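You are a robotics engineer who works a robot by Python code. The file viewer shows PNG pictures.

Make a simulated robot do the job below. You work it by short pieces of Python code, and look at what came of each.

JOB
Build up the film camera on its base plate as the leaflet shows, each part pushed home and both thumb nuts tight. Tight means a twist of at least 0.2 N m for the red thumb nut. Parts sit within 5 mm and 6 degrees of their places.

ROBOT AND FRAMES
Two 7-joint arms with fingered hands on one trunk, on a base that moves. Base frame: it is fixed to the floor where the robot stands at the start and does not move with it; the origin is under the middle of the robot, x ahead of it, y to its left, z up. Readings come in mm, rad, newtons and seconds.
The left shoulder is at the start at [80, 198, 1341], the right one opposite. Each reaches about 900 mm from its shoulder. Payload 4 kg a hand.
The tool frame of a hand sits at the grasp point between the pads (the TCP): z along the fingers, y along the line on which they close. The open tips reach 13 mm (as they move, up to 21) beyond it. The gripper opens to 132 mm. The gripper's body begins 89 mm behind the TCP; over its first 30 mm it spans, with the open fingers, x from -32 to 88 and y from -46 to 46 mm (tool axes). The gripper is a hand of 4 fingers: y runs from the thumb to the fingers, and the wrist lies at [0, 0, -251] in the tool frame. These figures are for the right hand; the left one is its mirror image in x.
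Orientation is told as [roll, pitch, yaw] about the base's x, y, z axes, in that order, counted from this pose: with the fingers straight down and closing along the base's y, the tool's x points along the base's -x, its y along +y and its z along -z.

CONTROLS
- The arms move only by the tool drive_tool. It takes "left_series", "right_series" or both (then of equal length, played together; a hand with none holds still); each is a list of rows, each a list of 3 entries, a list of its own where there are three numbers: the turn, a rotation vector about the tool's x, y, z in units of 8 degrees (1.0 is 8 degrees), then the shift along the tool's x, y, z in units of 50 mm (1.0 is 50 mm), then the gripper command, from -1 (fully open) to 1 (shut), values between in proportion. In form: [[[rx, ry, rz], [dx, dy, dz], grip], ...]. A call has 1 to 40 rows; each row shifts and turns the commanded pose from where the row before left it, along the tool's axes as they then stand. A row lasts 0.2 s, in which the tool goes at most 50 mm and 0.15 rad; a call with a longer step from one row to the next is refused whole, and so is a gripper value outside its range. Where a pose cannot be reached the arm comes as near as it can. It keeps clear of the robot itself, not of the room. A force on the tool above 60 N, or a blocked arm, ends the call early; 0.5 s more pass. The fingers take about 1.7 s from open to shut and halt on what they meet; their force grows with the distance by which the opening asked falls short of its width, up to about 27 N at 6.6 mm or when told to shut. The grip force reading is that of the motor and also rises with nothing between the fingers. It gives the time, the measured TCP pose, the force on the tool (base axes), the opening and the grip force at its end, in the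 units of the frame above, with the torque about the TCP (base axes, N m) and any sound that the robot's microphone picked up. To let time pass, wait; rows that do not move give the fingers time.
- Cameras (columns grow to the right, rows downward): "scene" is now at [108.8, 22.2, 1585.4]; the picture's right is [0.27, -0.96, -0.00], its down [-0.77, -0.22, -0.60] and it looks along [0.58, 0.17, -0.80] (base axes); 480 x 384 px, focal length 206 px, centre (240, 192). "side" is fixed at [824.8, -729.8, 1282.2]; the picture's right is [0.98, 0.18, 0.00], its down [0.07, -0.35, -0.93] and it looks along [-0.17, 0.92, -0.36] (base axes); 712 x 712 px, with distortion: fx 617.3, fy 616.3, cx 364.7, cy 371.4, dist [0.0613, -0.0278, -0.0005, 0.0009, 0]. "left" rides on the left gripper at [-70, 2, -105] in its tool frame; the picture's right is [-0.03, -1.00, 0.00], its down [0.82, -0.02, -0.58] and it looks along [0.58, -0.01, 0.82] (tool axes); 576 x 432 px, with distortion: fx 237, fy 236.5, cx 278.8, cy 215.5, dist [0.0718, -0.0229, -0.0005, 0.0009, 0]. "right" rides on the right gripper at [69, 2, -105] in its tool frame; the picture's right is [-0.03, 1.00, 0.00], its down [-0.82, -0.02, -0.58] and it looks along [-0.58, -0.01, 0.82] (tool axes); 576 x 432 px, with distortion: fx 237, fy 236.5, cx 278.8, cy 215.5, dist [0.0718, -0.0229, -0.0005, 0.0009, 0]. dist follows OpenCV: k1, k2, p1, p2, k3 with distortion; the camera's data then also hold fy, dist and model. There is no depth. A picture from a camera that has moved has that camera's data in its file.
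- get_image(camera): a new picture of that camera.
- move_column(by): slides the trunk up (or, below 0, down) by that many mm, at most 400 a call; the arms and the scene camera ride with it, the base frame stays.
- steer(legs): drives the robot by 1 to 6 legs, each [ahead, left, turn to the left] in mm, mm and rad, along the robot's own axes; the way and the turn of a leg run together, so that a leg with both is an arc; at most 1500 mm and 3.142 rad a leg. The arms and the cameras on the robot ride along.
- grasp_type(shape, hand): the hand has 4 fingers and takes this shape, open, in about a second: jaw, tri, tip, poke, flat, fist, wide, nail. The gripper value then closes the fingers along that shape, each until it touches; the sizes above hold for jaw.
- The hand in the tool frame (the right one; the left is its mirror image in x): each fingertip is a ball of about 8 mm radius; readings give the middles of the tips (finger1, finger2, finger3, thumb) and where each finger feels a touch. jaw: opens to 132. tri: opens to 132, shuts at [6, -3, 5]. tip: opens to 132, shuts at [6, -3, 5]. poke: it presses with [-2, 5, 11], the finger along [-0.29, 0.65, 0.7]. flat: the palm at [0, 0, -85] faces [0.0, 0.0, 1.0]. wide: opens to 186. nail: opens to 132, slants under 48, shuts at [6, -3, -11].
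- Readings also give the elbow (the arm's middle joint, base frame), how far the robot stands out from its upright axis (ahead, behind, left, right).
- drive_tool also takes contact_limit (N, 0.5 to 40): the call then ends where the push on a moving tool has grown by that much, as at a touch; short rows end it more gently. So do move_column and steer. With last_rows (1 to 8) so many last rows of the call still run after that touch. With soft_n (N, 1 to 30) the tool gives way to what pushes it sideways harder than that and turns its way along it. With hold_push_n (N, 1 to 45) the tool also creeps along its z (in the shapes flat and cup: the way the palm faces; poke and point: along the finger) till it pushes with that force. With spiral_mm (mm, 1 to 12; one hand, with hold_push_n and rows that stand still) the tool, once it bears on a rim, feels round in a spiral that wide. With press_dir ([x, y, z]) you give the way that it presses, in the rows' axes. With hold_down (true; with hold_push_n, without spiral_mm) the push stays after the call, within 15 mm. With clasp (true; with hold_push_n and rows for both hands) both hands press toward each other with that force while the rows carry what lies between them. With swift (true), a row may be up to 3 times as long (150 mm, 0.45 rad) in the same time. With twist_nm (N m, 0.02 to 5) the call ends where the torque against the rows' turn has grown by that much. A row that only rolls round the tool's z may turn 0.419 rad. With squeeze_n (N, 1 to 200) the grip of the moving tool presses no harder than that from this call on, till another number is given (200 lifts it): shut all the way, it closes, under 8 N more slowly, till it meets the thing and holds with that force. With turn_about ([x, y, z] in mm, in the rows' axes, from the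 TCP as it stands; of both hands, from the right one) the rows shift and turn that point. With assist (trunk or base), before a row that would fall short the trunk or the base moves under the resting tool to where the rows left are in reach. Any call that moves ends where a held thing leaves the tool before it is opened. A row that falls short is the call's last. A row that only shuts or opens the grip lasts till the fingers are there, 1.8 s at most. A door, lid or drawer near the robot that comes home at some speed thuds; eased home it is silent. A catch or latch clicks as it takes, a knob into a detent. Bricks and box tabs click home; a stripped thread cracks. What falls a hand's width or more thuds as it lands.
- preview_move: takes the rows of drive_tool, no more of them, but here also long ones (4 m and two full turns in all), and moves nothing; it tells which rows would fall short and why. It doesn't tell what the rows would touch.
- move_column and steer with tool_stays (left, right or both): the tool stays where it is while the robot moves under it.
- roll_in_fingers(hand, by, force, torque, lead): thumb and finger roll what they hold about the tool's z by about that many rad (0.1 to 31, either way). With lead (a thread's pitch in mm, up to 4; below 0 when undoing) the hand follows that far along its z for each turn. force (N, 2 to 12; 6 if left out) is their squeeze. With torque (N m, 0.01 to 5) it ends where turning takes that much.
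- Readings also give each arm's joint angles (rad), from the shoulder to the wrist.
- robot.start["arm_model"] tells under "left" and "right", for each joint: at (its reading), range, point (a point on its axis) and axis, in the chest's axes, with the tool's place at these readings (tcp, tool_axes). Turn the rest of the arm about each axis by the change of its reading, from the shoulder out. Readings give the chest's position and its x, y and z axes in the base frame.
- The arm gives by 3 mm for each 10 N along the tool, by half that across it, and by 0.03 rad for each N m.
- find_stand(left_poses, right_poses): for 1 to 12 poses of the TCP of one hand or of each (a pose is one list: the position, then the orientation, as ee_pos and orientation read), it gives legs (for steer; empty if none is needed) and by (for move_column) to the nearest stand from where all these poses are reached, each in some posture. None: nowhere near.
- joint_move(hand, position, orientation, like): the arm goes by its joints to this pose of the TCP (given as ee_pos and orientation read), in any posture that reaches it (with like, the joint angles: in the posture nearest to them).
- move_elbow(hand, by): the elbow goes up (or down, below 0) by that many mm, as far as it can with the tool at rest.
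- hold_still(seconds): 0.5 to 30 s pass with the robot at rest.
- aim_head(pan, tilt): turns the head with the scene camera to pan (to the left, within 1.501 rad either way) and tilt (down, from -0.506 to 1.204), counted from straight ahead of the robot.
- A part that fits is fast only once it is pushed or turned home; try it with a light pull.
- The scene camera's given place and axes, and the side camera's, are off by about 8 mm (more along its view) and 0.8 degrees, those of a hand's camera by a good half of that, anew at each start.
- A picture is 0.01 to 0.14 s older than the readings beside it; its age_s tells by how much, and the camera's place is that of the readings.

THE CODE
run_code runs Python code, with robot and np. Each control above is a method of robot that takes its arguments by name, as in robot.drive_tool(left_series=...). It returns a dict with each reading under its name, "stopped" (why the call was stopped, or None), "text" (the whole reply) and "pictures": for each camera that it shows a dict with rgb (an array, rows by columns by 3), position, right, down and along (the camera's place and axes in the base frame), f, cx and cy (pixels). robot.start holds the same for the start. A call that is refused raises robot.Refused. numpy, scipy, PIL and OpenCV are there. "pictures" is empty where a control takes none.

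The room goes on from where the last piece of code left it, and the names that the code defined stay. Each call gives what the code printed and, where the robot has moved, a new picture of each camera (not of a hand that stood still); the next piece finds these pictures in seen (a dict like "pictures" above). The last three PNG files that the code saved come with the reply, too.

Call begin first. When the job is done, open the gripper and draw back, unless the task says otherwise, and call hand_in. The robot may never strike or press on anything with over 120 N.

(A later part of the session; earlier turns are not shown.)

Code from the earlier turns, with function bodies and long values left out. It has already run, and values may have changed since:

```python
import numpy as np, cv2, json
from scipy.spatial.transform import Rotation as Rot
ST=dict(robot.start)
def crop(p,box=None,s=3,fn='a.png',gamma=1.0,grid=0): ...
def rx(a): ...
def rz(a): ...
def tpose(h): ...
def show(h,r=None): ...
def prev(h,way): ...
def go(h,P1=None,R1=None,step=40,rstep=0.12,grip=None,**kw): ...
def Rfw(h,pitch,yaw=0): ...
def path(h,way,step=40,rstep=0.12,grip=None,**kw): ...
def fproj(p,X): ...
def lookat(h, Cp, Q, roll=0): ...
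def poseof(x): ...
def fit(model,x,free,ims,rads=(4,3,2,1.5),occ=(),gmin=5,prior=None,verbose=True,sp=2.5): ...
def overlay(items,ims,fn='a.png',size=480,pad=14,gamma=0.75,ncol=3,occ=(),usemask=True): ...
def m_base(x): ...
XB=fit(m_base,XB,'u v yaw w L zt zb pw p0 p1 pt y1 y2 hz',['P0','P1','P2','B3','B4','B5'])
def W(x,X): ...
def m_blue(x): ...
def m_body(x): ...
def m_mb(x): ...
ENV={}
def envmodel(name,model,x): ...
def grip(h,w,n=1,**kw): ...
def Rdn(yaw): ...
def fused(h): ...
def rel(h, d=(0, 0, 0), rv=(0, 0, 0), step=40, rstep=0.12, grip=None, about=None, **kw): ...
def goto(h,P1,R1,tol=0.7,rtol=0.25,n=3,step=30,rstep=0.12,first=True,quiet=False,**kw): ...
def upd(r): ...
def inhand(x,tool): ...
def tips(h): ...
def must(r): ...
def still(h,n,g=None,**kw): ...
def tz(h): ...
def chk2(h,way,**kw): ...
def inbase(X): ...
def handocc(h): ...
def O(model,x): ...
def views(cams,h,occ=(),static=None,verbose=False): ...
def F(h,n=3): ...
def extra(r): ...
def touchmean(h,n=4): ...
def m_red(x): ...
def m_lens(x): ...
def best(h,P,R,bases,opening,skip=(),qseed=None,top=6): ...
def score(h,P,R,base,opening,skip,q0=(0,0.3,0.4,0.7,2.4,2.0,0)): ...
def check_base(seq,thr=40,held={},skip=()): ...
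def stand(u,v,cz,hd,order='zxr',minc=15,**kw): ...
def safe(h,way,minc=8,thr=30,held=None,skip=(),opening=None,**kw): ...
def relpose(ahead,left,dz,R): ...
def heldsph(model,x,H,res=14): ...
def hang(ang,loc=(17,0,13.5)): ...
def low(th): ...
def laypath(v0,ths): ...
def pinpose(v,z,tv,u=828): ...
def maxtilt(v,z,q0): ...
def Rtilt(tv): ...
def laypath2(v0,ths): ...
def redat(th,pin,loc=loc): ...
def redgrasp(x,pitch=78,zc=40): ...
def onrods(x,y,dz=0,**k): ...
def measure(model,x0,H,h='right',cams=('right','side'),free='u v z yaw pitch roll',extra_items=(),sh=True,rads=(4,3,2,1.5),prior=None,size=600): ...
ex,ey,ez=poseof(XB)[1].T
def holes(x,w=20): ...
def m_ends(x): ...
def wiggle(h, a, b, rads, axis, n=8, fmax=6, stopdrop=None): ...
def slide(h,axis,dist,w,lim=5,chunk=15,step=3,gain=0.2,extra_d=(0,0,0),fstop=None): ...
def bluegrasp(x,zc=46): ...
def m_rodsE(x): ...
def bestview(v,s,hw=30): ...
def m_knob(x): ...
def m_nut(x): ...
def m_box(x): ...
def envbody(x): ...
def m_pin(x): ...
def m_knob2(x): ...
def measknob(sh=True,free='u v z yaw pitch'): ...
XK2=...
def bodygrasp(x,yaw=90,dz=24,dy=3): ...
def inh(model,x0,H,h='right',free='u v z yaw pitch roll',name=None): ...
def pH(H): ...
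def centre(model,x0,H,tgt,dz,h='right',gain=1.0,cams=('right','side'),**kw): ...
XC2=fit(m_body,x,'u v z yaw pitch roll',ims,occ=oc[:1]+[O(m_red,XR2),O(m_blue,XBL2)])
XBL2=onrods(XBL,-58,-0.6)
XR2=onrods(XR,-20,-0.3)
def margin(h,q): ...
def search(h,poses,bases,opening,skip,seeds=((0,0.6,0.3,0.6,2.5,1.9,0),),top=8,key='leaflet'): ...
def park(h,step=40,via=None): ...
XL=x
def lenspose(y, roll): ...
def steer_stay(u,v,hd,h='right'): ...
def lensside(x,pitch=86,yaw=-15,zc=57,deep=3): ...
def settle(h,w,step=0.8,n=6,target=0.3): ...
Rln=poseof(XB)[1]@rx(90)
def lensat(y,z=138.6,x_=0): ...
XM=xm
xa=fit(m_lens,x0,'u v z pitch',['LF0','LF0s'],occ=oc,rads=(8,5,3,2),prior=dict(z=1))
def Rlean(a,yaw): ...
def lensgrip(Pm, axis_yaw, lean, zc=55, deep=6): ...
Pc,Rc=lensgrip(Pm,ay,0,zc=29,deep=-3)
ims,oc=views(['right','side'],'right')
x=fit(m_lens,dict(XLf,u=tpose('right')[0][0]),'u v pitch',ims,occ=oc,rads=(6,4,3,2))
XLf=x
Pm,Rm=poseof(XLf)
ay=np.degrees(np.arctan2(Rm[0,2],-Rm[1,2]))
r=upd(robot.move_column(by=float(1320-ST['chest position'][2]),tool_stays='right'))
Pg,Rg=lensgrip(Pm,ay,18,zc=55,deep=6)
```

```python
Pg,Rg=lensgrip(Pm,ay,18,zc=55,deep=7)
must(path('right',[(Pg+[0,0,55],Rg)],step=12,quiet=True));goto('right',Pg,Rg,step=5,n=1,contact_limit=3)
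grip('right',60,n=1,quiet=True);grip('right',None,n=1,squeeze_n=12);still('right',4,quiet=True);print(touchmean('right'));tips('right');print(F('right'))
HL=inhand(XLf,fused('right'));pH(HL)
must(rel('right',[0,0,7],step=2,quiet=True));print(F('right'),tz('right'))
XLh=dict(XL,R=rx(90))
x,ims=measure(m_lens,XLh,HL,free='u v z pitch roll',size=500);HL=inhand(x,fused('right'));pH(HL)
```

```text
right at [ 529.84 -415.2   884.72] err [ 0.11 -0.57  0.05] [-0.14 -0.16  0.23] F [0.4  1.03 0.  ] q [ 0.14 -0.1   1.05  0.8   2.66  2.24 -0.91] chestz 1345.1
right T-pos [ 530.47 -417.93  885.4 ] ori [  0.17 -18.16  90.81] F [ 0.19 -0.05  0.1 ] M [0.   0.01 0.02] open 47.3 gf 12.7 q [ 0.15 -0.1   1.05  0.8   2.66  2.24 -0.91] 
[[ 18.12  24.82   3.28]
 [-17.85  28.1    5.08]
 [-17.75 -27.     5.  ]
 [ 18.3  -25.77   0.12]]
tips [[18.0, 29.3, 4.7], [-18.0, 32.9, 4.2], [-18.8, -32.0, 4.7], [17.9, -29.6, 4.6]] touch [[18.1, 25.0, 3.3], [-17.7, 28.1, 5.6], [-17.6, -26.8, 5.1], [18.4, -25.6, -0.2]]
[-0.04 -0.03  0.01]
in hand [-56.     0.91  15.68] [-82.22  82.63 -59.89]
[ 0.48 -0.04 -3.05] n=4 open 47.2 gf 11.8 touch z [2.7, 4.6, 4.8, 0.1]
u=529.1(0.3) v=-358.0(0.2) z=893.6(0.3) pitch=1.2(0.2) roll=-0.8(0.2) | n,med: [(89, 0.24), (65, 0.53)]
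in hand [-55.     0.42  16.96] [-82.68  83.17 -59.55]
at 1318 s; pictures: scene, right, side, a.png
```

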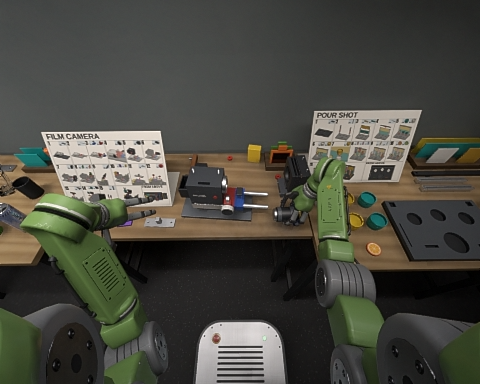

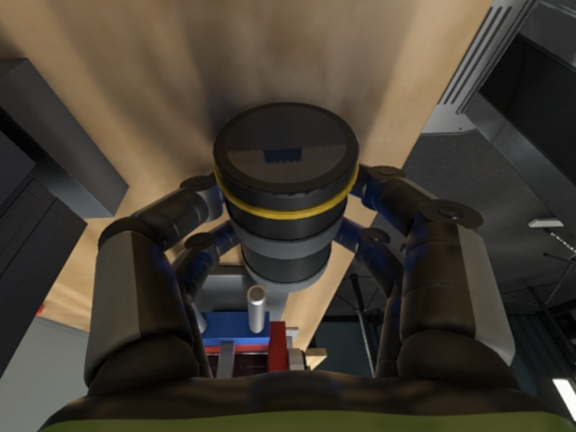

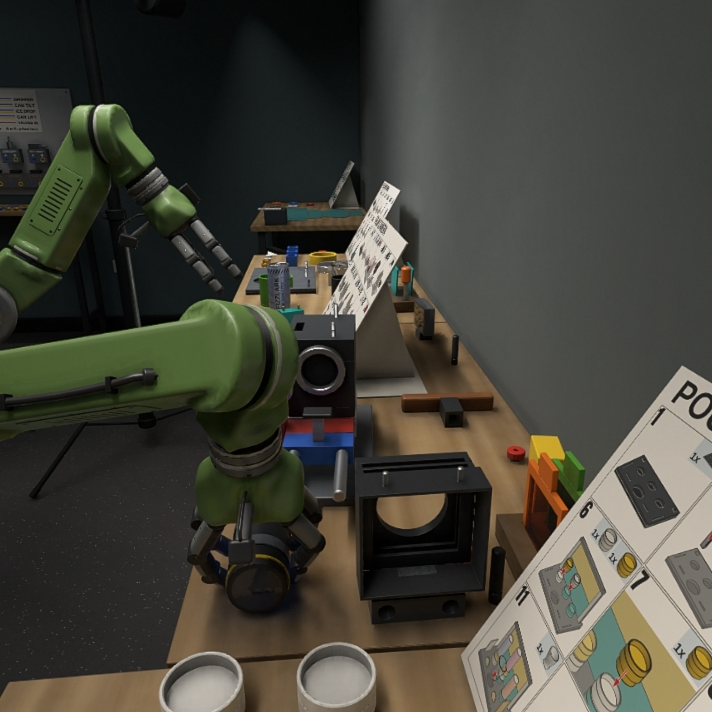

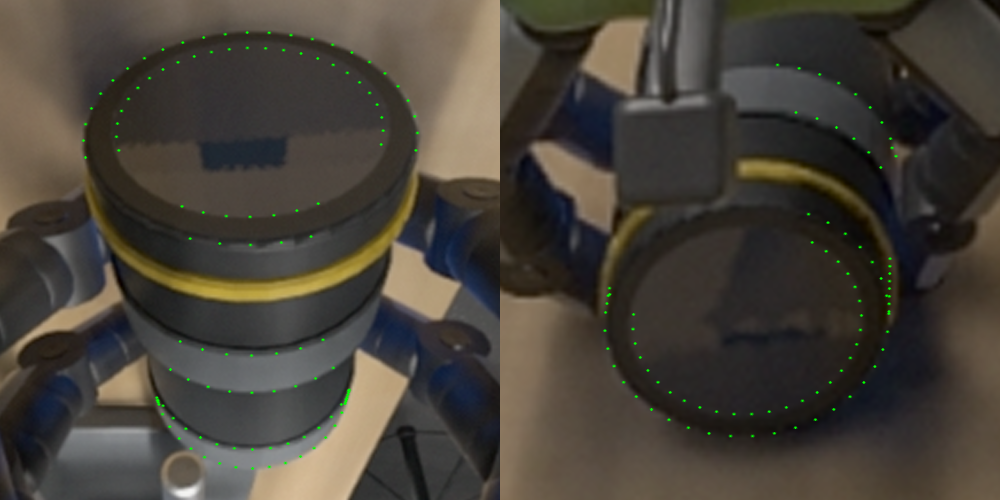

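```python
P,R=tpose('right')
for k in range(3):
    pts=[[0,0,14],[0,0,0],[14,0,6],[-10,0,6],[0,-14,12],[0,6,0],[0,0,0]]
    r=path('right',[(P+np.array(d),R) for d in pts],step=14,quiet=True);print(r['stopped'],touchmean('right',3)[:,2],ST['right_opening'])
    if r['stopped']: break
upd(robot.hold_still(seconds=8));print(touchmean('right',3)[:,2]);tips('right')
x,ims=measure(m_lens,XLh,HL,free='u v z pitch roll',sh=False);pH(inhand(x,fused('right')))
```

```text
None [ 2.6   4.77  5.03 -0.97] 47.2
None [2.9  4.97 4.7  0.  ] 47.0
None [3.23 4.77 4.8  0.03] 46.8
[ 3.13  5.43  4.83 -0.73]
tips [[18.0, 29.3, 4.7], [-18.0, 32.9, 4.2], [-18.8, -32.0, 4.7], [17.9, -30.2, 4.4]] touch [[18.4, 24.7, 3.0], [-18.5, 28.4, 5.3], [-17.7, -26.9, 4.6], [17.8, -26.3, -1.0]]
u=529.5(0.3) v=-357.4(0.2) z=892.8(0.3) pitch=1.1(0.2) roll=-2.3(0.2) | n,med: [(90, 0.26), (68, 0.44)]
in hand [-54.44   1.11  18.54] [-83.85  84.17 -58.48]
at 1341 s; pictures: scene, side
```

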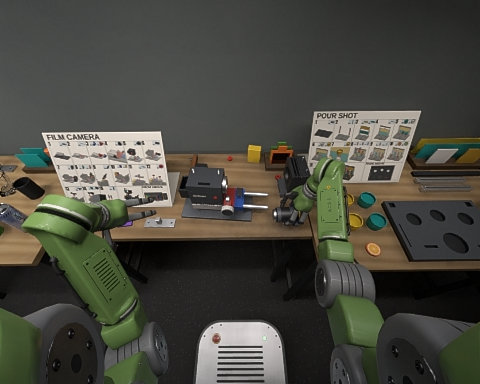

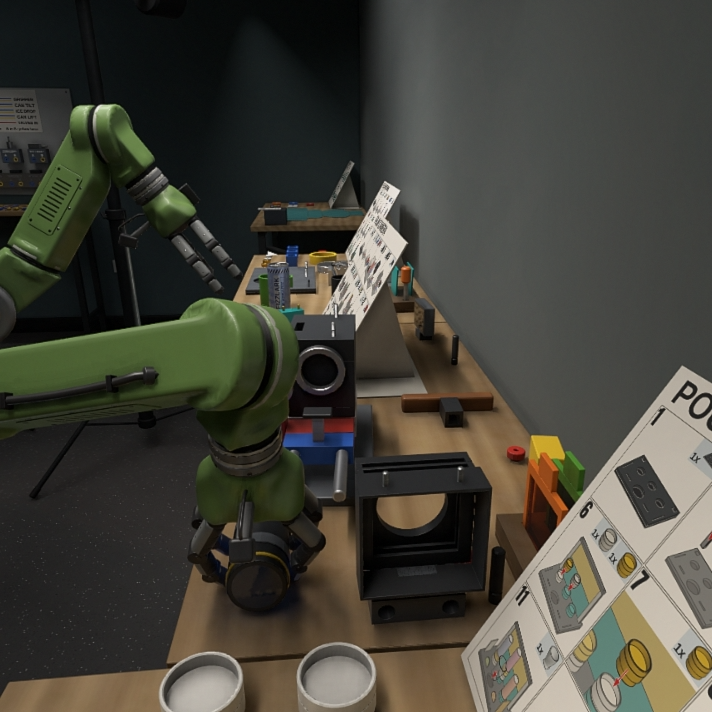

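```python
rel('right',[0,0,-4],step=2,quiet=True);settle('right',3.2,n=8)
grip('right',52,n=2,quiet=True);grip('right',62,n=2,quiet=True);still('right',4,quiet=True)
ims,oc=views(['right','side'],'right');XLf=fit(m_lens,XLf,'u v pitch',ims,occ=oc,rads=(5,3,2));Pm,Rm=poseof(XLf);ay=np.degrees(np.arctan2(Rm[0,2],-Rm[1,2]))
Pg,Rg=lensgrip(Pm,ay,7,zc=55.5,deep=12)
must(go('right',Pg+[0,0,5],Rg,step=3,rstep=0.04,quiet=True,contact_limit=4));goto('right',Pg,Rg,step=2,n=1,contact_limit=3)
grip('right',54,n=1,quiet=True);grip('right',None,n=1,squeeze_n=11);still('right',4,quiet=True);print(touchmean('right'));tips('right');print(F('right'))
HL=inhand(XLf,fused('right'));pH(HL)
must(rel('right',[0,0,7],step=2,quiet=True));print(F('right'),tz('right'))
x,ims=measure(m_lens,XLh,HL,free='u v z pitch roll',sh=False);HL=inhand(x,fused('right'));pH(HL)
P,R=tpose('right')
for k in range(3):
    pts=[[0,0,14],[0,0,0],[14,0,6],[-10,0,6],[0,-14,12],[0,6,0],[0,0,0]]
    r=path('right',[(P+np.array(d),R) for d in pts],step=14,quiet=True);print(r['stopped'],touchmean('right',3)[:,2],ST['right_opening'])
    if r['stopped']: break
x,ims=measure(m_lens,XLh,HL,free='u v z pitch roll',size=500);pH(inhand(x,fused('right')))
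```

```text
settled [-0.36 -0.63 -0.18] [ 531.09 -415.4   885.8 ]
u=530.3(0.2) v=-357.0(0.1) pitch=0.9(0.2) | n,med: [(149, 0.49), (95, 0.37)]
right at [ 531.35 -411.84  880.31] err [-0.17 -1.22 -0.34] [ 0.09 -0.07  0.19] F [ 0.01  0.41 -0.2 ] q [ 0.03 -0.12  1.05  0.83  2.49  2.2  -0.8 ] chestz 1348.4
right T-pos [ 531.01 -414.23  881.6 ] ori [-0.06 -6.99 90.7 ] F [ 0.63 -1.43  1.3 ] M [-0.01 -0.01 -0.01] open 45.2 gf 10.6 q [ 0.03 -0.13  1.06  0.83  2.48  2.2  -0.81] 
[[ 18.1   24.68   3.15]
 [-18.8   27.     3.23]
 [-18.98 -24.97   3.17]
 [ 18.33 -25.1   -1.33]]
tips [[18.2, 28.6, 5.8], [-18.1, 31.8, 4.6], [-17.4, -29.8, 5.0], [18.1, -28.9, 5.1]] touch [[18.2, 24.7, 2.9], [-18.5, 26.3, 2.6], [-18.8, -25.3, 3.1], [18.0, -24.7, -1.4]]
[-0.27  0.   -0.27]
in hand [-56.55   0.03   0.91] [-74.21  74.51 -65.99]
[-0.1   0.4  -2.84] n=4 open 45.2 gf 11.0 touch z [3.1, 3.7, 3.0, -0.7]
u=530.8(0.3) v=-357.7(0.1) z=895.7(0.2) pitch=1.1(0.2) roll=0.1(0.2) | n,med: [(116, 0.52), (106, 0.47)]
in hand [-54.63   0.45  -0.84] [-74.11  74.59 -66.14]
None [ 2.97  3.37  2.6  -2.07] 44.9
None [ 3.2   2.73  3.3  -1.63] 44.8
None [ 3.13  3.7   3.27 -1.97] 45.1
u=530.8(0.3) v=-356.2(0.1) z=896.6(0.2) pitch=1.0(0.2) roll=-0.1(0.2) | n,med: [(124, 0.57), (109, 0.55)]
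in hand [-54.69   0.98  -1.64] [-74.2   74.69 -66.07]
at 1377 s; pictures: scene, right, side, a.png
```

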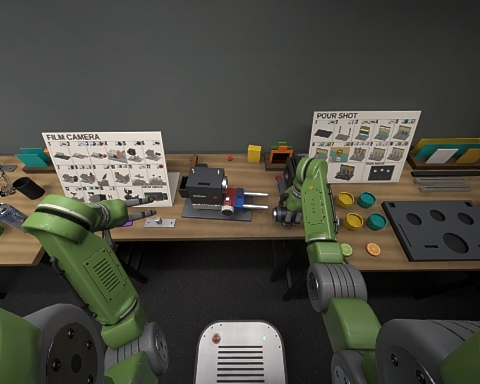

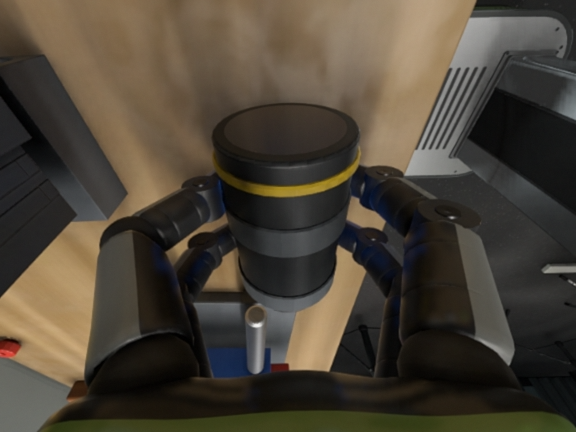

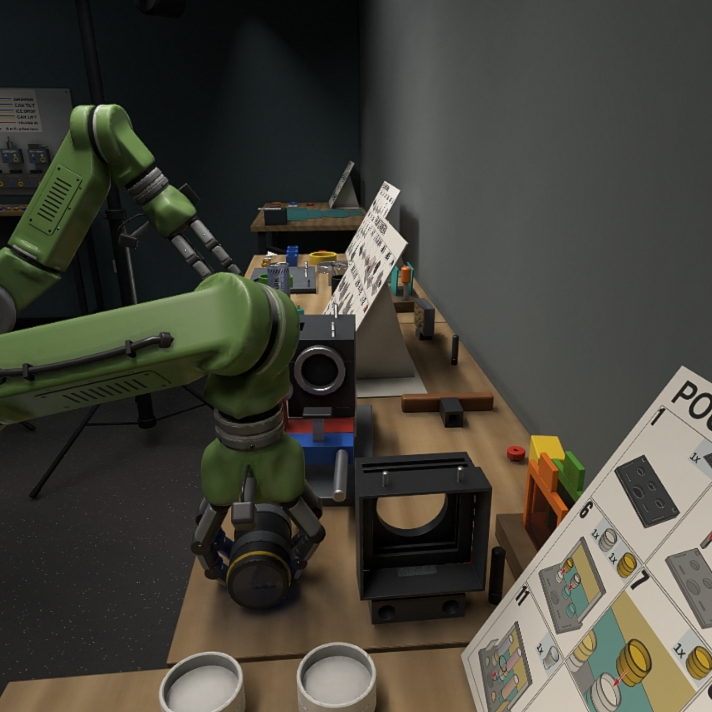

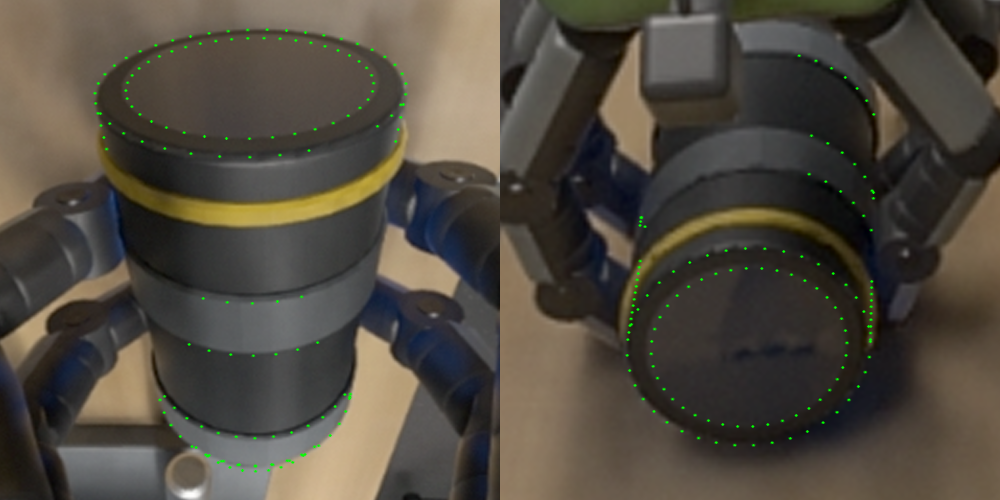

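```python
HL=inhand(x,fused('right'));ENV.pop('lens',None);hs=heldsph(m_lens,XL,HL);XLh=dict(XL,R=Rln)
def lensat(y,z=138.6,x_=0):
    p_=W(XB,[x_,y,z]);a=-ey;zt=HL[1][:,2]
    R0_=Rlean(7,XB['yaw']);R=Rot.align_vectors([a],[R0_@zt])[0].as_matrix()@R0_
    return p_-R@HL[0],R
P,R=tpose('right');w1=lensat(-70,150);w2=lensat(-22,141)
way=[(P+[0,-5,60],R),(np.array([540,-390,1000.]),R),w1,w2]
f,w,qs=chk2('right',way+[lensat(0)],held=hs,thr=20);print(np.array(qs))
assert not f
for w_ in way:
    must(path('right',[w_],step=7,quiet=True));print(tz('right'))
Pl_,Rl_=lookat('left',[375,-150,1005],[600,-225,990],0)
wl=[(np.array([460,-30,1060.]),Rfw('left',45,-15)),(Pl_,Rl_)]
chk2('left',wl,thr=40);prev('left',wl);
```

```text
check right IKfail [] near {'rods': (19, 0, 'held'), 'blue': (4, 4, 'held'), 'red': (1, 4, 'finger'), 'body': (-7, 4, 'held')} q_end [-0.33  0.35  0.88  0.69  2.36  2.39 -0.45]
[[ 0.04 -0.14  1.23  0.8   2.33  2.44 -0.96]
 [-0.02 -0.09  1.36  0.7   2.22  2.59 -1.  ]
 [-0.21  0.22  1.06  0.69  2.29  2.49 -0.65]
 [-0.3   0.3   0.94  0.7   2.34  2.42 -0.51]
 [-0.33  0.35  0.88  0.69  2.36  2.39 -0.45]]
n=4 open 45.1 gf 11.6 touch z [2.9, 3.6, 3.0, -1.3]
n=4 open 45.0 gf 11.3 touch z [3.2, 2.8, 3.1, -1.8]
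n=4 open 44.4 gf 11.1 touch z [2.6, 3.4, 2.9, -3.2]
n=4 open 44.4 gf 11.0 touch z [2.6, 3.5, 2.7, -3.2]
check left IKfail [] near {'body': (15, 1, 'finger'), 'hand_right': (34, 1, 'finger'), 'knob': (38, 1, 'finger')} q_end [-0.36 -0.36  0.24  2.25  2.74  1.46  1.22]
every row is in reach
left fingertips at the last pose, as now bent (base frame): [[515.0, -122.0, 984.0], [538.0, -121.0, 1012.0], [546.0, 27.0, 1002.0], [523.0, 26.0, 974.0]]
at 1388 s; pictures: scene, right, side
```

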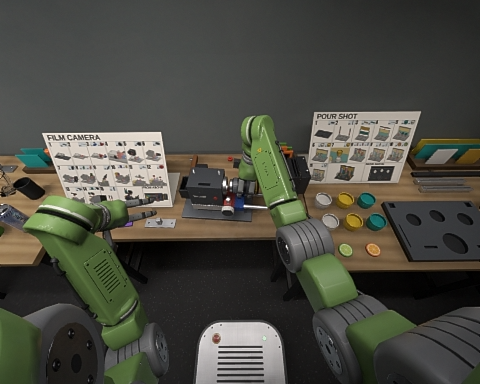

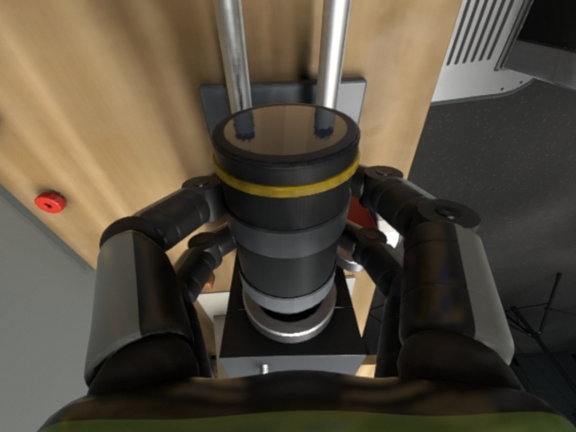

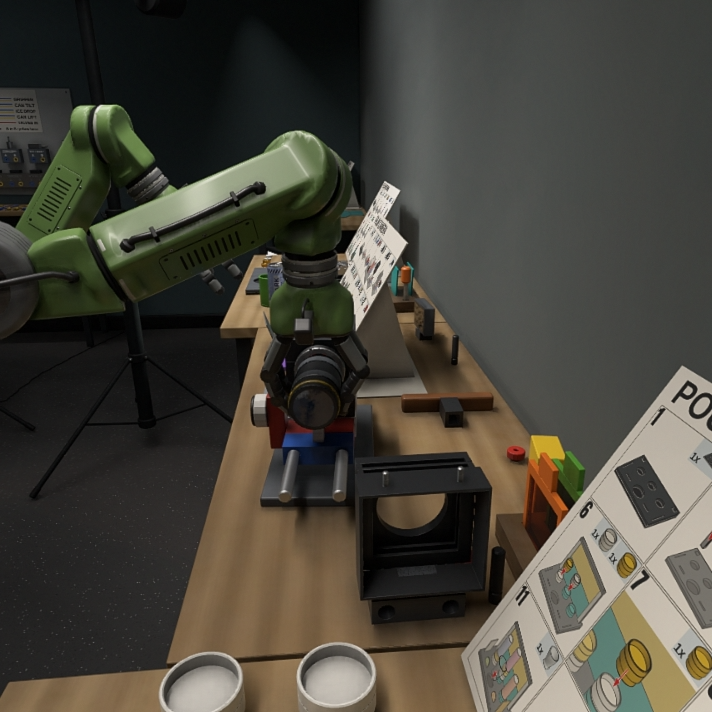

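```python
Pl_,Rl_=lookat('left',[362,-155,1010],[600,-222,992],0)
wl=[(np.array([450,-30,1060.]),Rfw('left',45,-15)),(Pl_,Rl_)]
safe('left',wl,step=25,quiet=True);still('left',2,quiet=True);print(tz('right'))
CAMS=('right','side','left')
def measlens(sh=True):
    x,ims=measure(m_lens,XLh,HL,free='u v z pitch roll',sh=False,cams=CAMS)
    Pm,Rm=poseof(x);print('rear',inbase(Pm),'axis',np.degrees(Rm[:,2]@poseof(XB)[1]))
    if sh: overlay([(m_lens,x),(m_body,XC2)],ims,size=560,occ=[handocc('right')])
    return x,ims
STATIC=[(m_base,XB),(m_red,XR2),(m_blue,XBL2),(m_body,XC2),(m_mb,XM)]
x,ims=measlens()
xb=fit(m_body,XC2,'u v z yaw mz mr mi mt',ims,occ=[handocc('right'),O(m_lens,x),O(m_red,XR2),O(m_blue,XBL2),O(m_knob,XK2)],prior=dict(u=1,v=1,z=1,mz=1));print(inbase(W(xb,[0,-60-xb['mt'],xb['mz']])))
```

```text
check left IKfail [] near {'body': (29, 1, 'finger')} q_end [-0.42 -0.38  0.25  2.28  2.62  1.5   1.3 ]
n=4 open 45.2 gf 11.0 touch z [2.3, 3.1, 3.0, -2.7]
u=596.1(0.3) v=-193.9(0.1) z=1000.7(0.2) pitch=-0.3(0.2) roll=0.1(0.1) | n,med: [(127, 0.81), (172, 0.42), (170, 0.58)]
rear [  2.33 -21.82 141.19] axis [ -0.26 -57.3   -0.09]
u=599.6(0.2) v=-111.8(0.1) z=929.5(0.1) yaw=-3.8(0.2) mz=69.7(0.3) mr=32.9(0.2) mi=24.3(0.3) mt=10.7(0.3) | n,med: [(95, 0.23), (51, 0.34), (240, 0.37)]
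[  0.53 -10.58 139.46]
at 1392 s; pictures: scene, left, side, a.png
```

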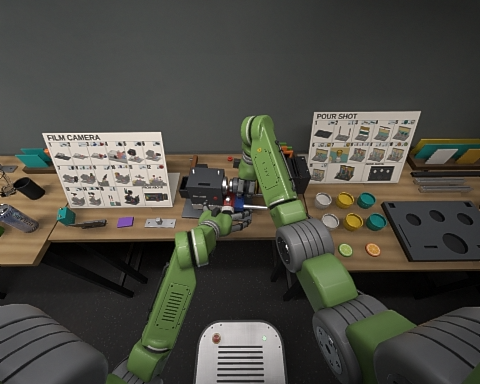

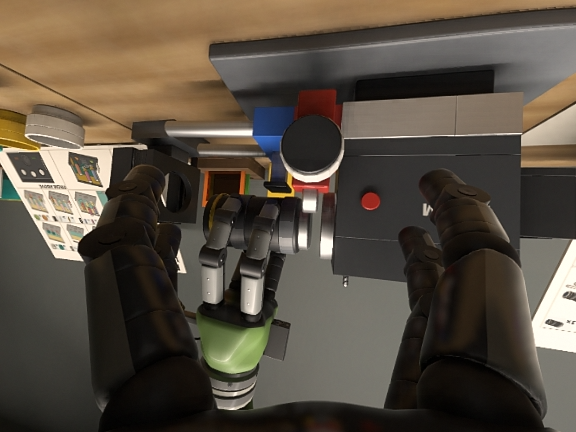

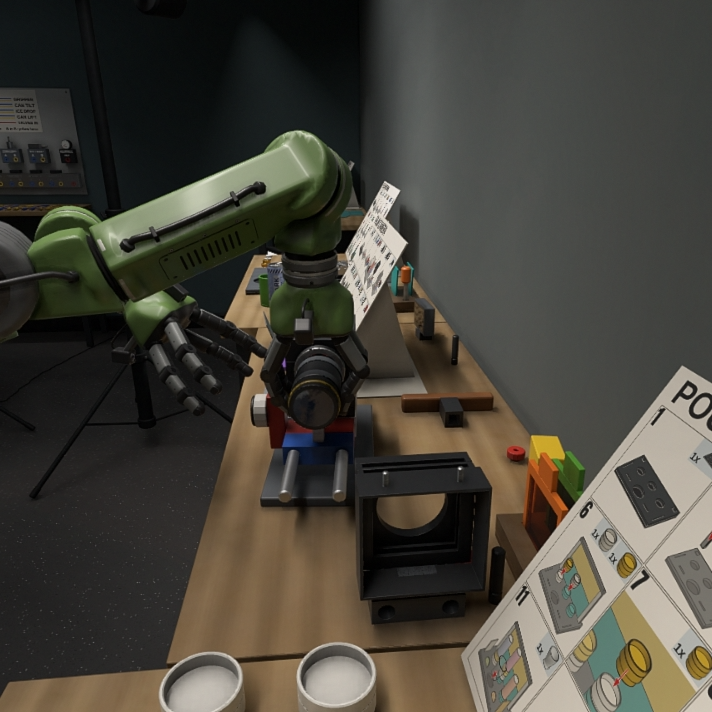

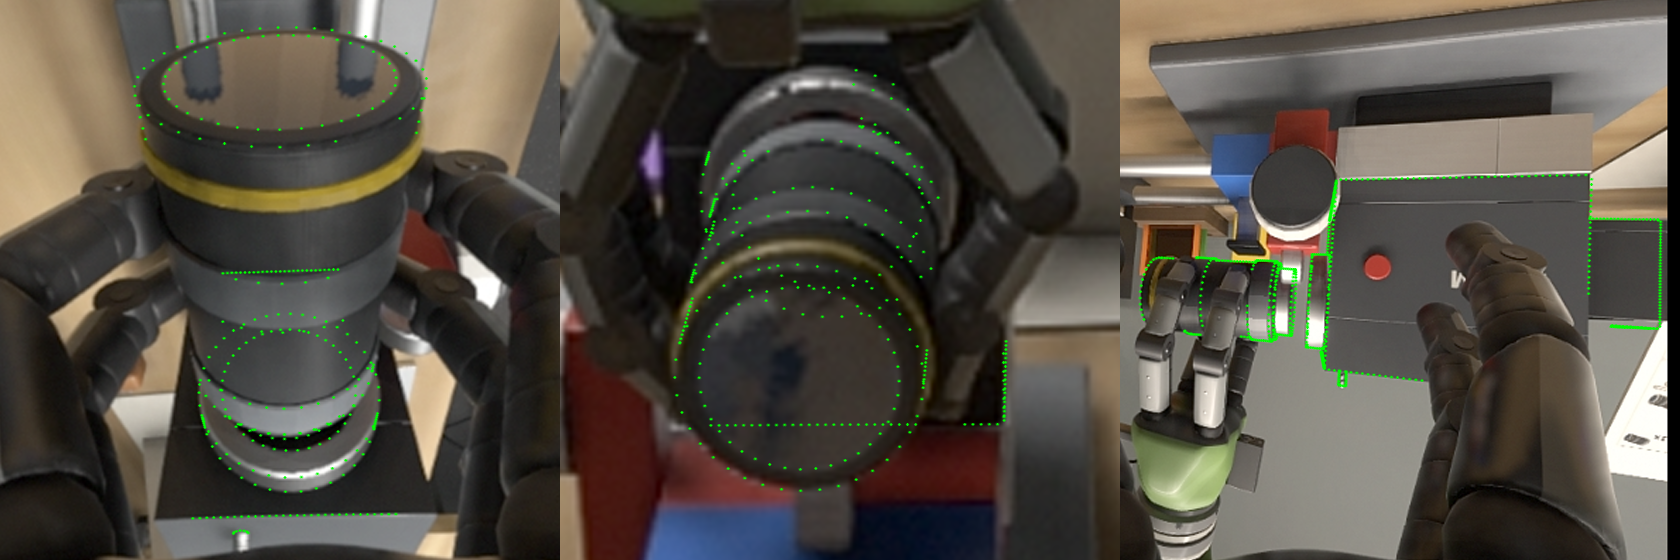

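```python
T_=np.array([0.3,0,139.2])
rel('right',-ex*2.0-ez*2.0+ey*5,step=2,quiet=True);still('right',2,quiet=True);x,ims=measlens(False)
e=T_-inbase(poseof(x)[0]);rel('right',ex*e[0]*0.8+ez*e[2]*0.8+ey*3,step=1.5,quiet=True);still('right',2,quiet=True);x,ims=measlens(False)
uv=fproj(ims[2],W(XB,[0,-12,139])[None])[0];overlay([(m_lens,x)],[ims[0]],size=700,fn='b.png');crop(ims[2],(uv[0]-45,uv[1]-45,uv[0]+45,uv[1]+45),s=9)
```

```text
u=594.4(0.2) v=-189.4(0.1) z=999.4(0.2) pitch=-0.4(0.2) roll=0.5(0.2) | n,med: [(122, 0.76), (168, 0.46), (156, 0.7)]
rear [  0.29 -17.43 139.94] axis [ -0.43 -57.29  -0.47]
u=595.3(0.3) v=-186.2(0.1) z=998.8(0.2) pitch=-0.4(0.2) roll=0.5(0.1) | n,med: [(108, 0.58), (168, 0.51), (169, 0.45)]
rear [  0.97 -14.19 139.29] axis [ -0.37 -57.29  -0.49]
at 1394 s; pictures: scene, right, side, b.png, a.png
```

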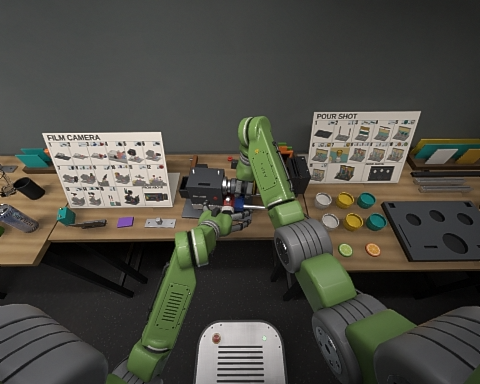

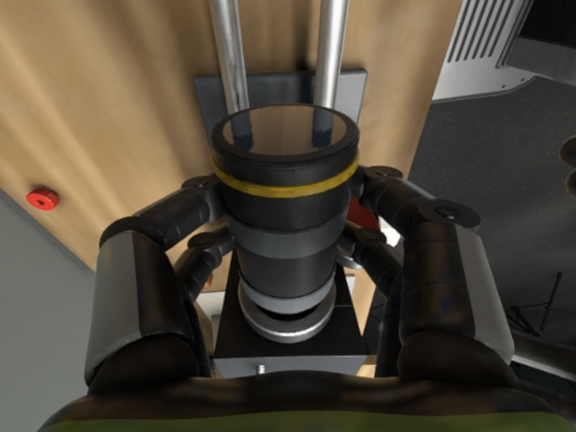

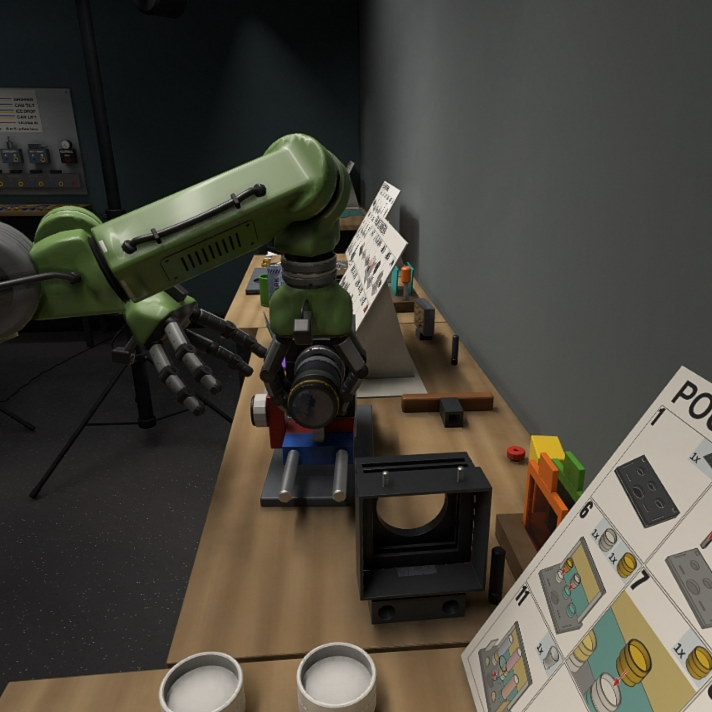

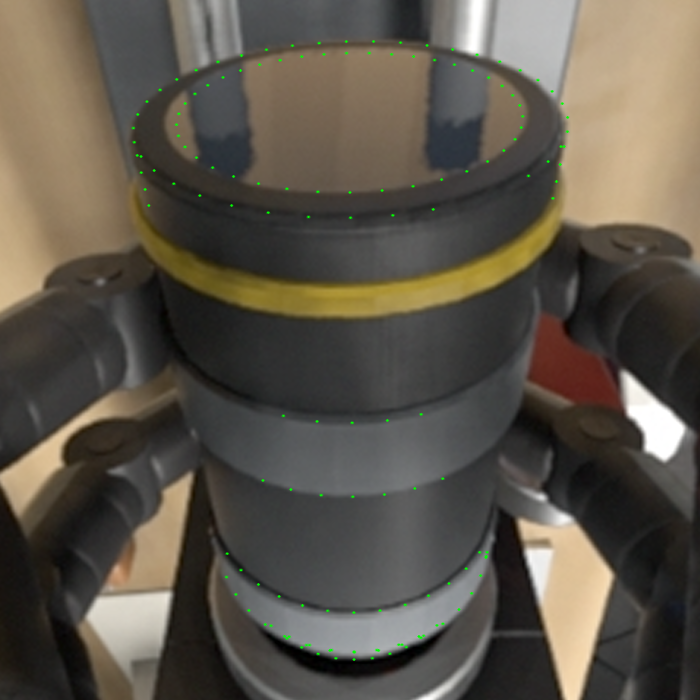

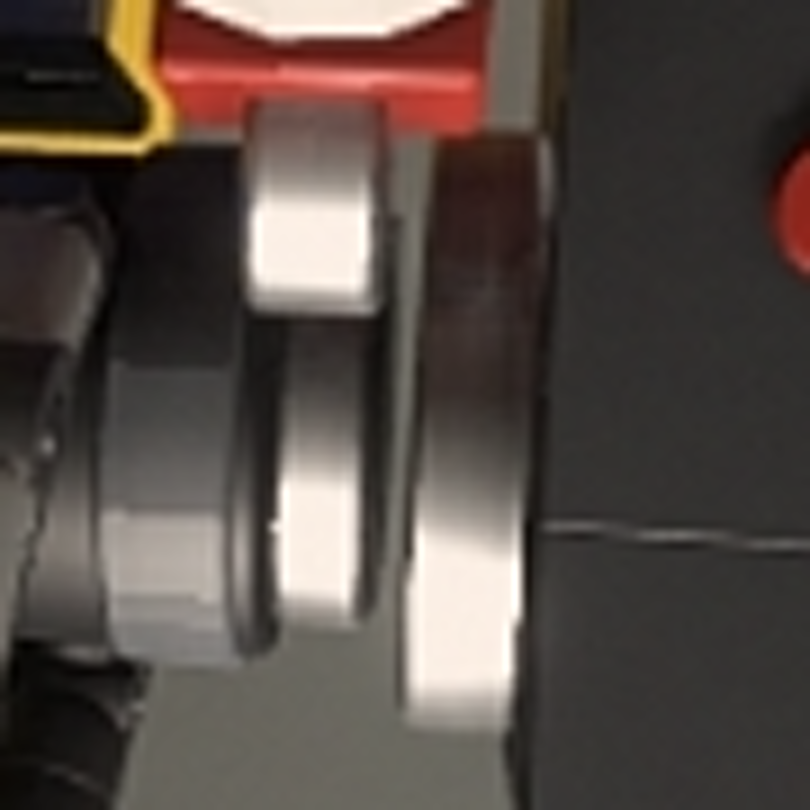

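```python
rel('right',ez*0.5-ex*0.5+ey*1.5,quiet=True);f0_=F('right');print(f0_)
for i in range(8):
    r=rel('right',ey*1.5,step=1,quiet=True);f=F('right');x,ims=measlens(False);print((f-f0_)@poseof(XB)[1])
    if -(f-f0_)@ey>2: break
```

```text
[-0.34  0.07 -2.97]
u=593.8(0.3) v=-182.9(0.1) z=998.4(0.2) pitch=-0.1(0.2) roll=-0.1(0.1) | n,med: [(112, 0.66), (172, 0.45), (166, 0.49)]
rear [ -0.81 -11.04 138.89] axis [ -0.06 -57.3    0.09]
[ 0.78 -0.25  0.3 ]
u=594.8(0.2) v=-181.0(0.2) z=998.5(0.2) pitch=-0.5(0.2) roll=0.2(0.2) | n,med: [(111, 0.81), (171, 0.39), (124, 0.59)]
rear [  0.01  -9.09 139.01] axis [ -0.47 -57.29  -0.25]
[ 0.28  0.4  -0.4 ]
u=594.4(0.3) v=-180.4(0.1) z=998.8(0.2) pitch=-0.6(0.2) roll=0.4(0.1) | n,med: [(113, 0.71), (171, 0.48), (126, 0.65)]
rear [ -0.42  -8.49 139.31] axis [ -0.6  -57.29  -0.41]
[ 0.21 -0.51 -0.1 ]
u=594.5(0.3) v=-177.8(0.1) z=999.5(0.2) pitch=-0.5(0.2) roll=0.8(0.1) | n,med: [(102, 0.43), (172, 0.55), (129, 0.36)]
rear [ -0.55  -5.9  139.98] axis [ -0.48 -57.29  -0.79]
[ 0.41  0.14 -0.11]
u=594.7(0.3) v=-177.0(0.1) z=999.0(0.2) pitch=-0.5(0.2) roll=0.3(0.2) | n,med: [(113, 0.64), (174, 0.44), (130, 0.62)]
rear [ -0.41  -5.08 139.47] axis [ -0.54 -57.29  -0.29]
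[ 0.76 -0.37 -0.12]
u=594.3(0.3) v=-177.2(0.1) z=999.0(0.2) pitch=-0.3(0.2) roll=0.2(0.1) | n,med: [(104, 0.59), (172, 0.43), (133, 0.61)]
rear [ -0.75  -5.25 139.49] axis [ -0.33 -57.29  -0.2 ]
[ 1.17 -0.19  0.01]
u=595.3(0.2) v=-174.7(0.1) z=999.2(0.2) pitch=-1.1(0.2) roll=0.6(0.1) | n,med: [(114, 0.62), (171, 0.44), (149, 0.58)]
rear [  0.01  -2.71 139.68] axis [ -1.07 -57.28  -0.63]
[ 2.73 -0.89 -0.59]
u=594.7(0.3) v=-172.4(0.1) z=1000.2(0.2) pitch=-0.5(0.2) roll=1.0(0.2) | n,med: [(102, 0.46), (172, 0.54), (151, 0.6)]
rear [ -0.78  -0.5  140.74] axis [ -0.46 -57.28  -1.04]
[ 1.46 -0.19 -0.33]
at 1408 s; pictures: scene, right, side
```

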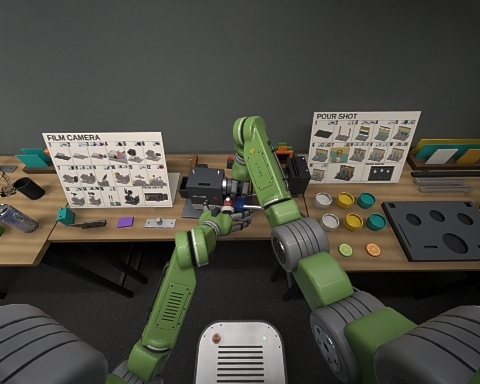

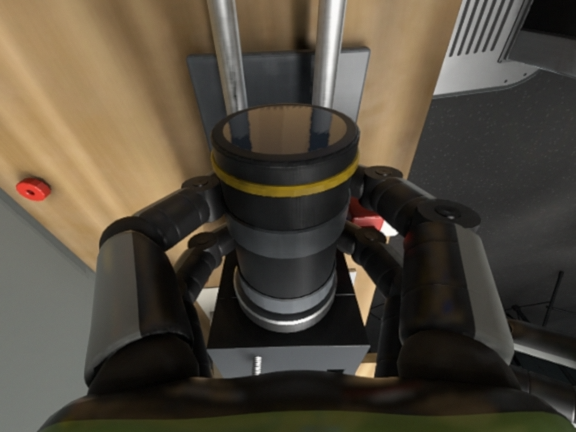

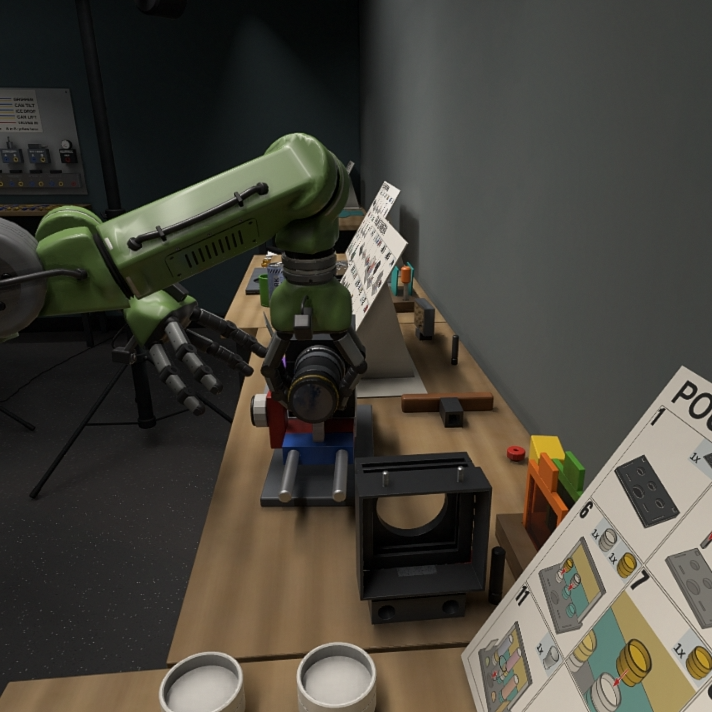

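```python
ST.pop('heard',None)
rel('right',ex*0.6,quiet=True);still('right',3,quiet=True,squeeze_n=17)
for i in range(12):
    r=rel('right',ey*1.2,step=1,quiet=True);f=(F('right')-f0_)@poseof(XB)[1];print(inbase(tpose('right')[0]),f,tz('right'))
    if ST.get('heard') or -f[1]>13: break
x,ims=measlens(False);uv=fproj(ims[2],W(XB,[0,-25,139])[None])[0];crop(ims[2],(uv[0]-55,uv[1]-55,uv[0]+55,uv[1]+55),s=7)
```

```text
[ -1.28 -55.48 130.5 ] [ 0.84 -2.99 -0.09] n=4 open 43.6 gf 17.3 touch z [3.4, 2.0, 3.5, -1.4]
  >> heard: snap
[ -1.72 -55.08 130.2 ] [ 3.83 -4.5   0.96] n=4 open 43.2 gf 16.8 touch z [2.8, 3.0, 2.8, -2.3]
u=595.3(0.3) v=-172.6(0.1) z=998.9(0.2) pitch=-0.1(0.2) roll=0.3(0.1) | n,med: [(106, 0.65), (171, 0.45), (150, 0.6)]
rear [ -0.19  -0.66 139.4 ] axis [ -0.06 -57.3   -0.26]
at 1411 s; pictures: scene, side, a.png
```

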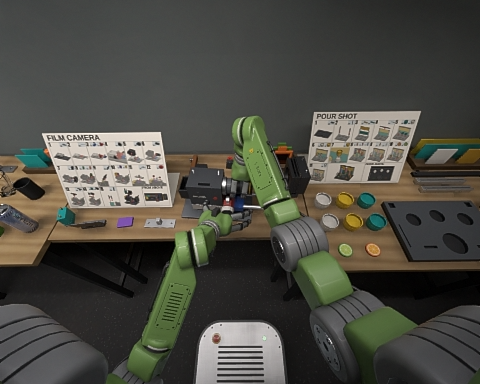

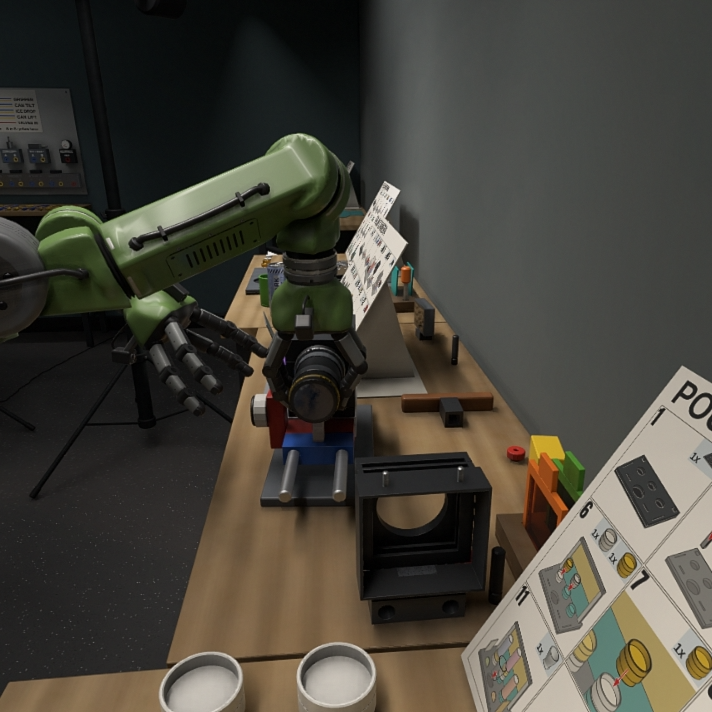

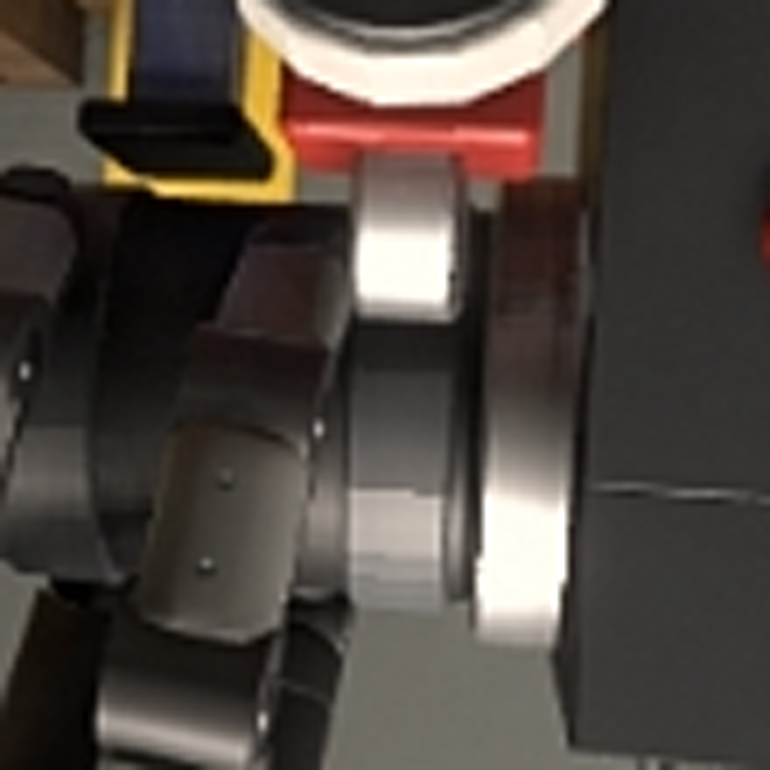

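```python
rel('right',-ey*2+ex*0.8,quiet=True)
for i in range(4):
    rel('right',-ey*1.2,quiet=True);f=(F('right')-f0_)@poseof(XB)[1];print(f)
    if f[1]>2.5: break
x,ims=measlens(False)
rel('right',ey*1.0,quiet=True)
grip('right',50,n=2,quiet=True);grip('right',64,n=2,quiet=True);print(F('right'))
must(rel('right',ez*25-ey*5,step=5,quiet=True,contact_limit=4));must(rel('right',ez*40-ey*15,step=12,quiet=True,contact_limit=4))
ims,oc=views(CAMS,'right',occ=[O(m_lens,x)]);XL2=fit(m_lens,x,'u v z pitch roll',ims,occ=oc[:1]+[O(*it) for it in STATIC],prior=dict(u=2,v=2,z=2,pitch=2,roll=2))
Pm,Rm=poseof(XL2);print(inbase(Pm),np.degrees(Rm[:,2]@poseof(XB)[1]));envmodel('lens',m_lens,XL2)
```

```text
[ 2.66  0.71 -0.52]
[ 3.27  2.74 -0.93]
u=595.6(0.3) v=-173.0(0.1) z=998.9(0.2) pitch=-0.4(0.2) roll=-0.1(0.2) | n,med: [(105, 0.69), (171, 0.51), (150, 0.52)]
rear [  0.2   -1.05 139.43] axis [ -0.36 -57.29   0.11]
[0.17 0.02 0.04]
u=595.9(0.2) v=-173.3(0.1) z=999.3(0.2) pitch=-0.1(0.2) roll=0.1(0.2) | n,med: [(233, 0.59), (225, 0.41), (213, 0.43)]
[  0.44  -1.26 139.85] [ -0.11 -57.3   -0.12]
at 1421 s; pictures: scene, right, side
```

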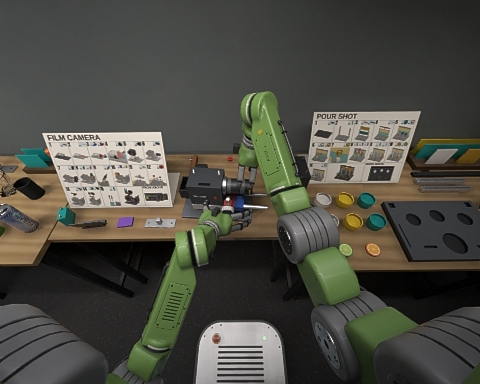

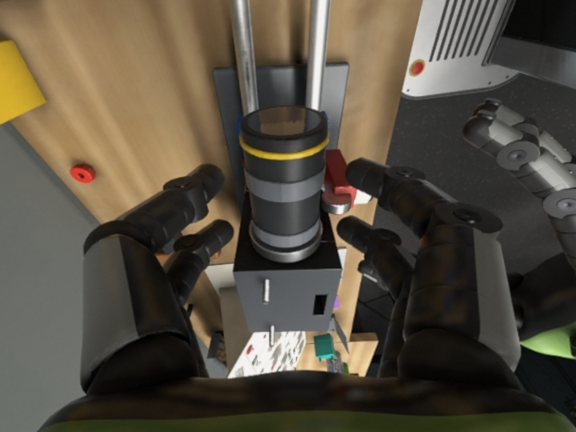

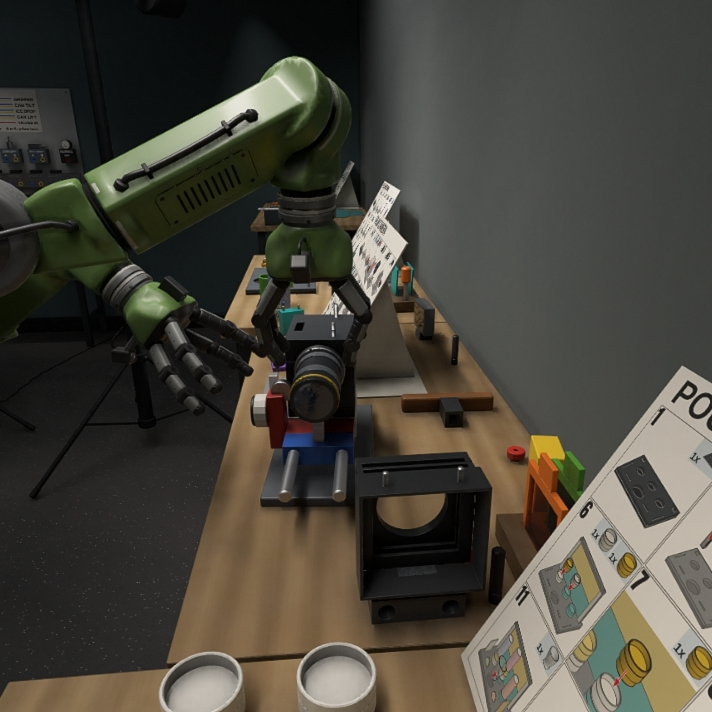

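```python
STATIC=[(m_base,XB),(m_red,XR2),(m_blue,XBL2),(m_body,XC2),(m_lens,XL2)]
def mbgrasp(x,dz=22,y=-54):
    Pm,Rm=poseof(x);R=Rm@Rdn(90);return W(x,[0,y,146-dz])-R@[0,0,5],R
def mbat(y,dz=0):
    p_=W(XB,[0,y,52.6-12.6+dz]);return dict(XM,u=p_[0],v=p_[1],z=p_[2],yaw=XB['yaw'],pitch=0,roll=0)
Pg,Rg=mbgrasp(XM);P,R=tpose('right');grip('right',128,n=2,quiet=True)
way=[(P+[10,-60,10],R),(Pg+[0,0,75],Rg)]
chk2('right',way+[(Pg,Rg)],thr=25);chk2('right',[mbgrasp(mbat(-180)),mbgrasp(mbat(-76))],start=mbgrasp(mbat(-180)),skip=('mb',),opening=108,thr=25)
safe('right',way,step=25,quiet=True)
Pl_,Rl_=lookat('left',[335,-190,1000],[585,-300,975],0);chk2('left',[(Pl_,Rl_)]);prev('left',[(Pl_,Rl_)]);
```

```text
check right IKfail [] near {'mb': (5, 2, 'finger')} q_end [ 0.04  0.71  0.62  0.42  2.37  2.19 -0.85]
check right IKfail [] near {} q_end [-0.25  0.26  1.15  0.56  2.1   2.58 -0.72]
check right IKfail [] near {} q_end [ 0.04  0.77  0.78  0.32  2.25  2.37 -0.97]
check left IKfail [] near {'knob': (18, 0, 'finger')} q_end [-0.55 -0.4   0.23  2.28  2.67  1.47  1.33]
every row is in reach
left fingertips at the last pose, as now bent (base frame): [[479.0, -180.0, 976.0], [503.0, -180.0, 1003.0], [523.0, -34.0, 988.0], [500.0, -34.0, 961.0]]
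at 1426 s; pictures: scene, right, side
```

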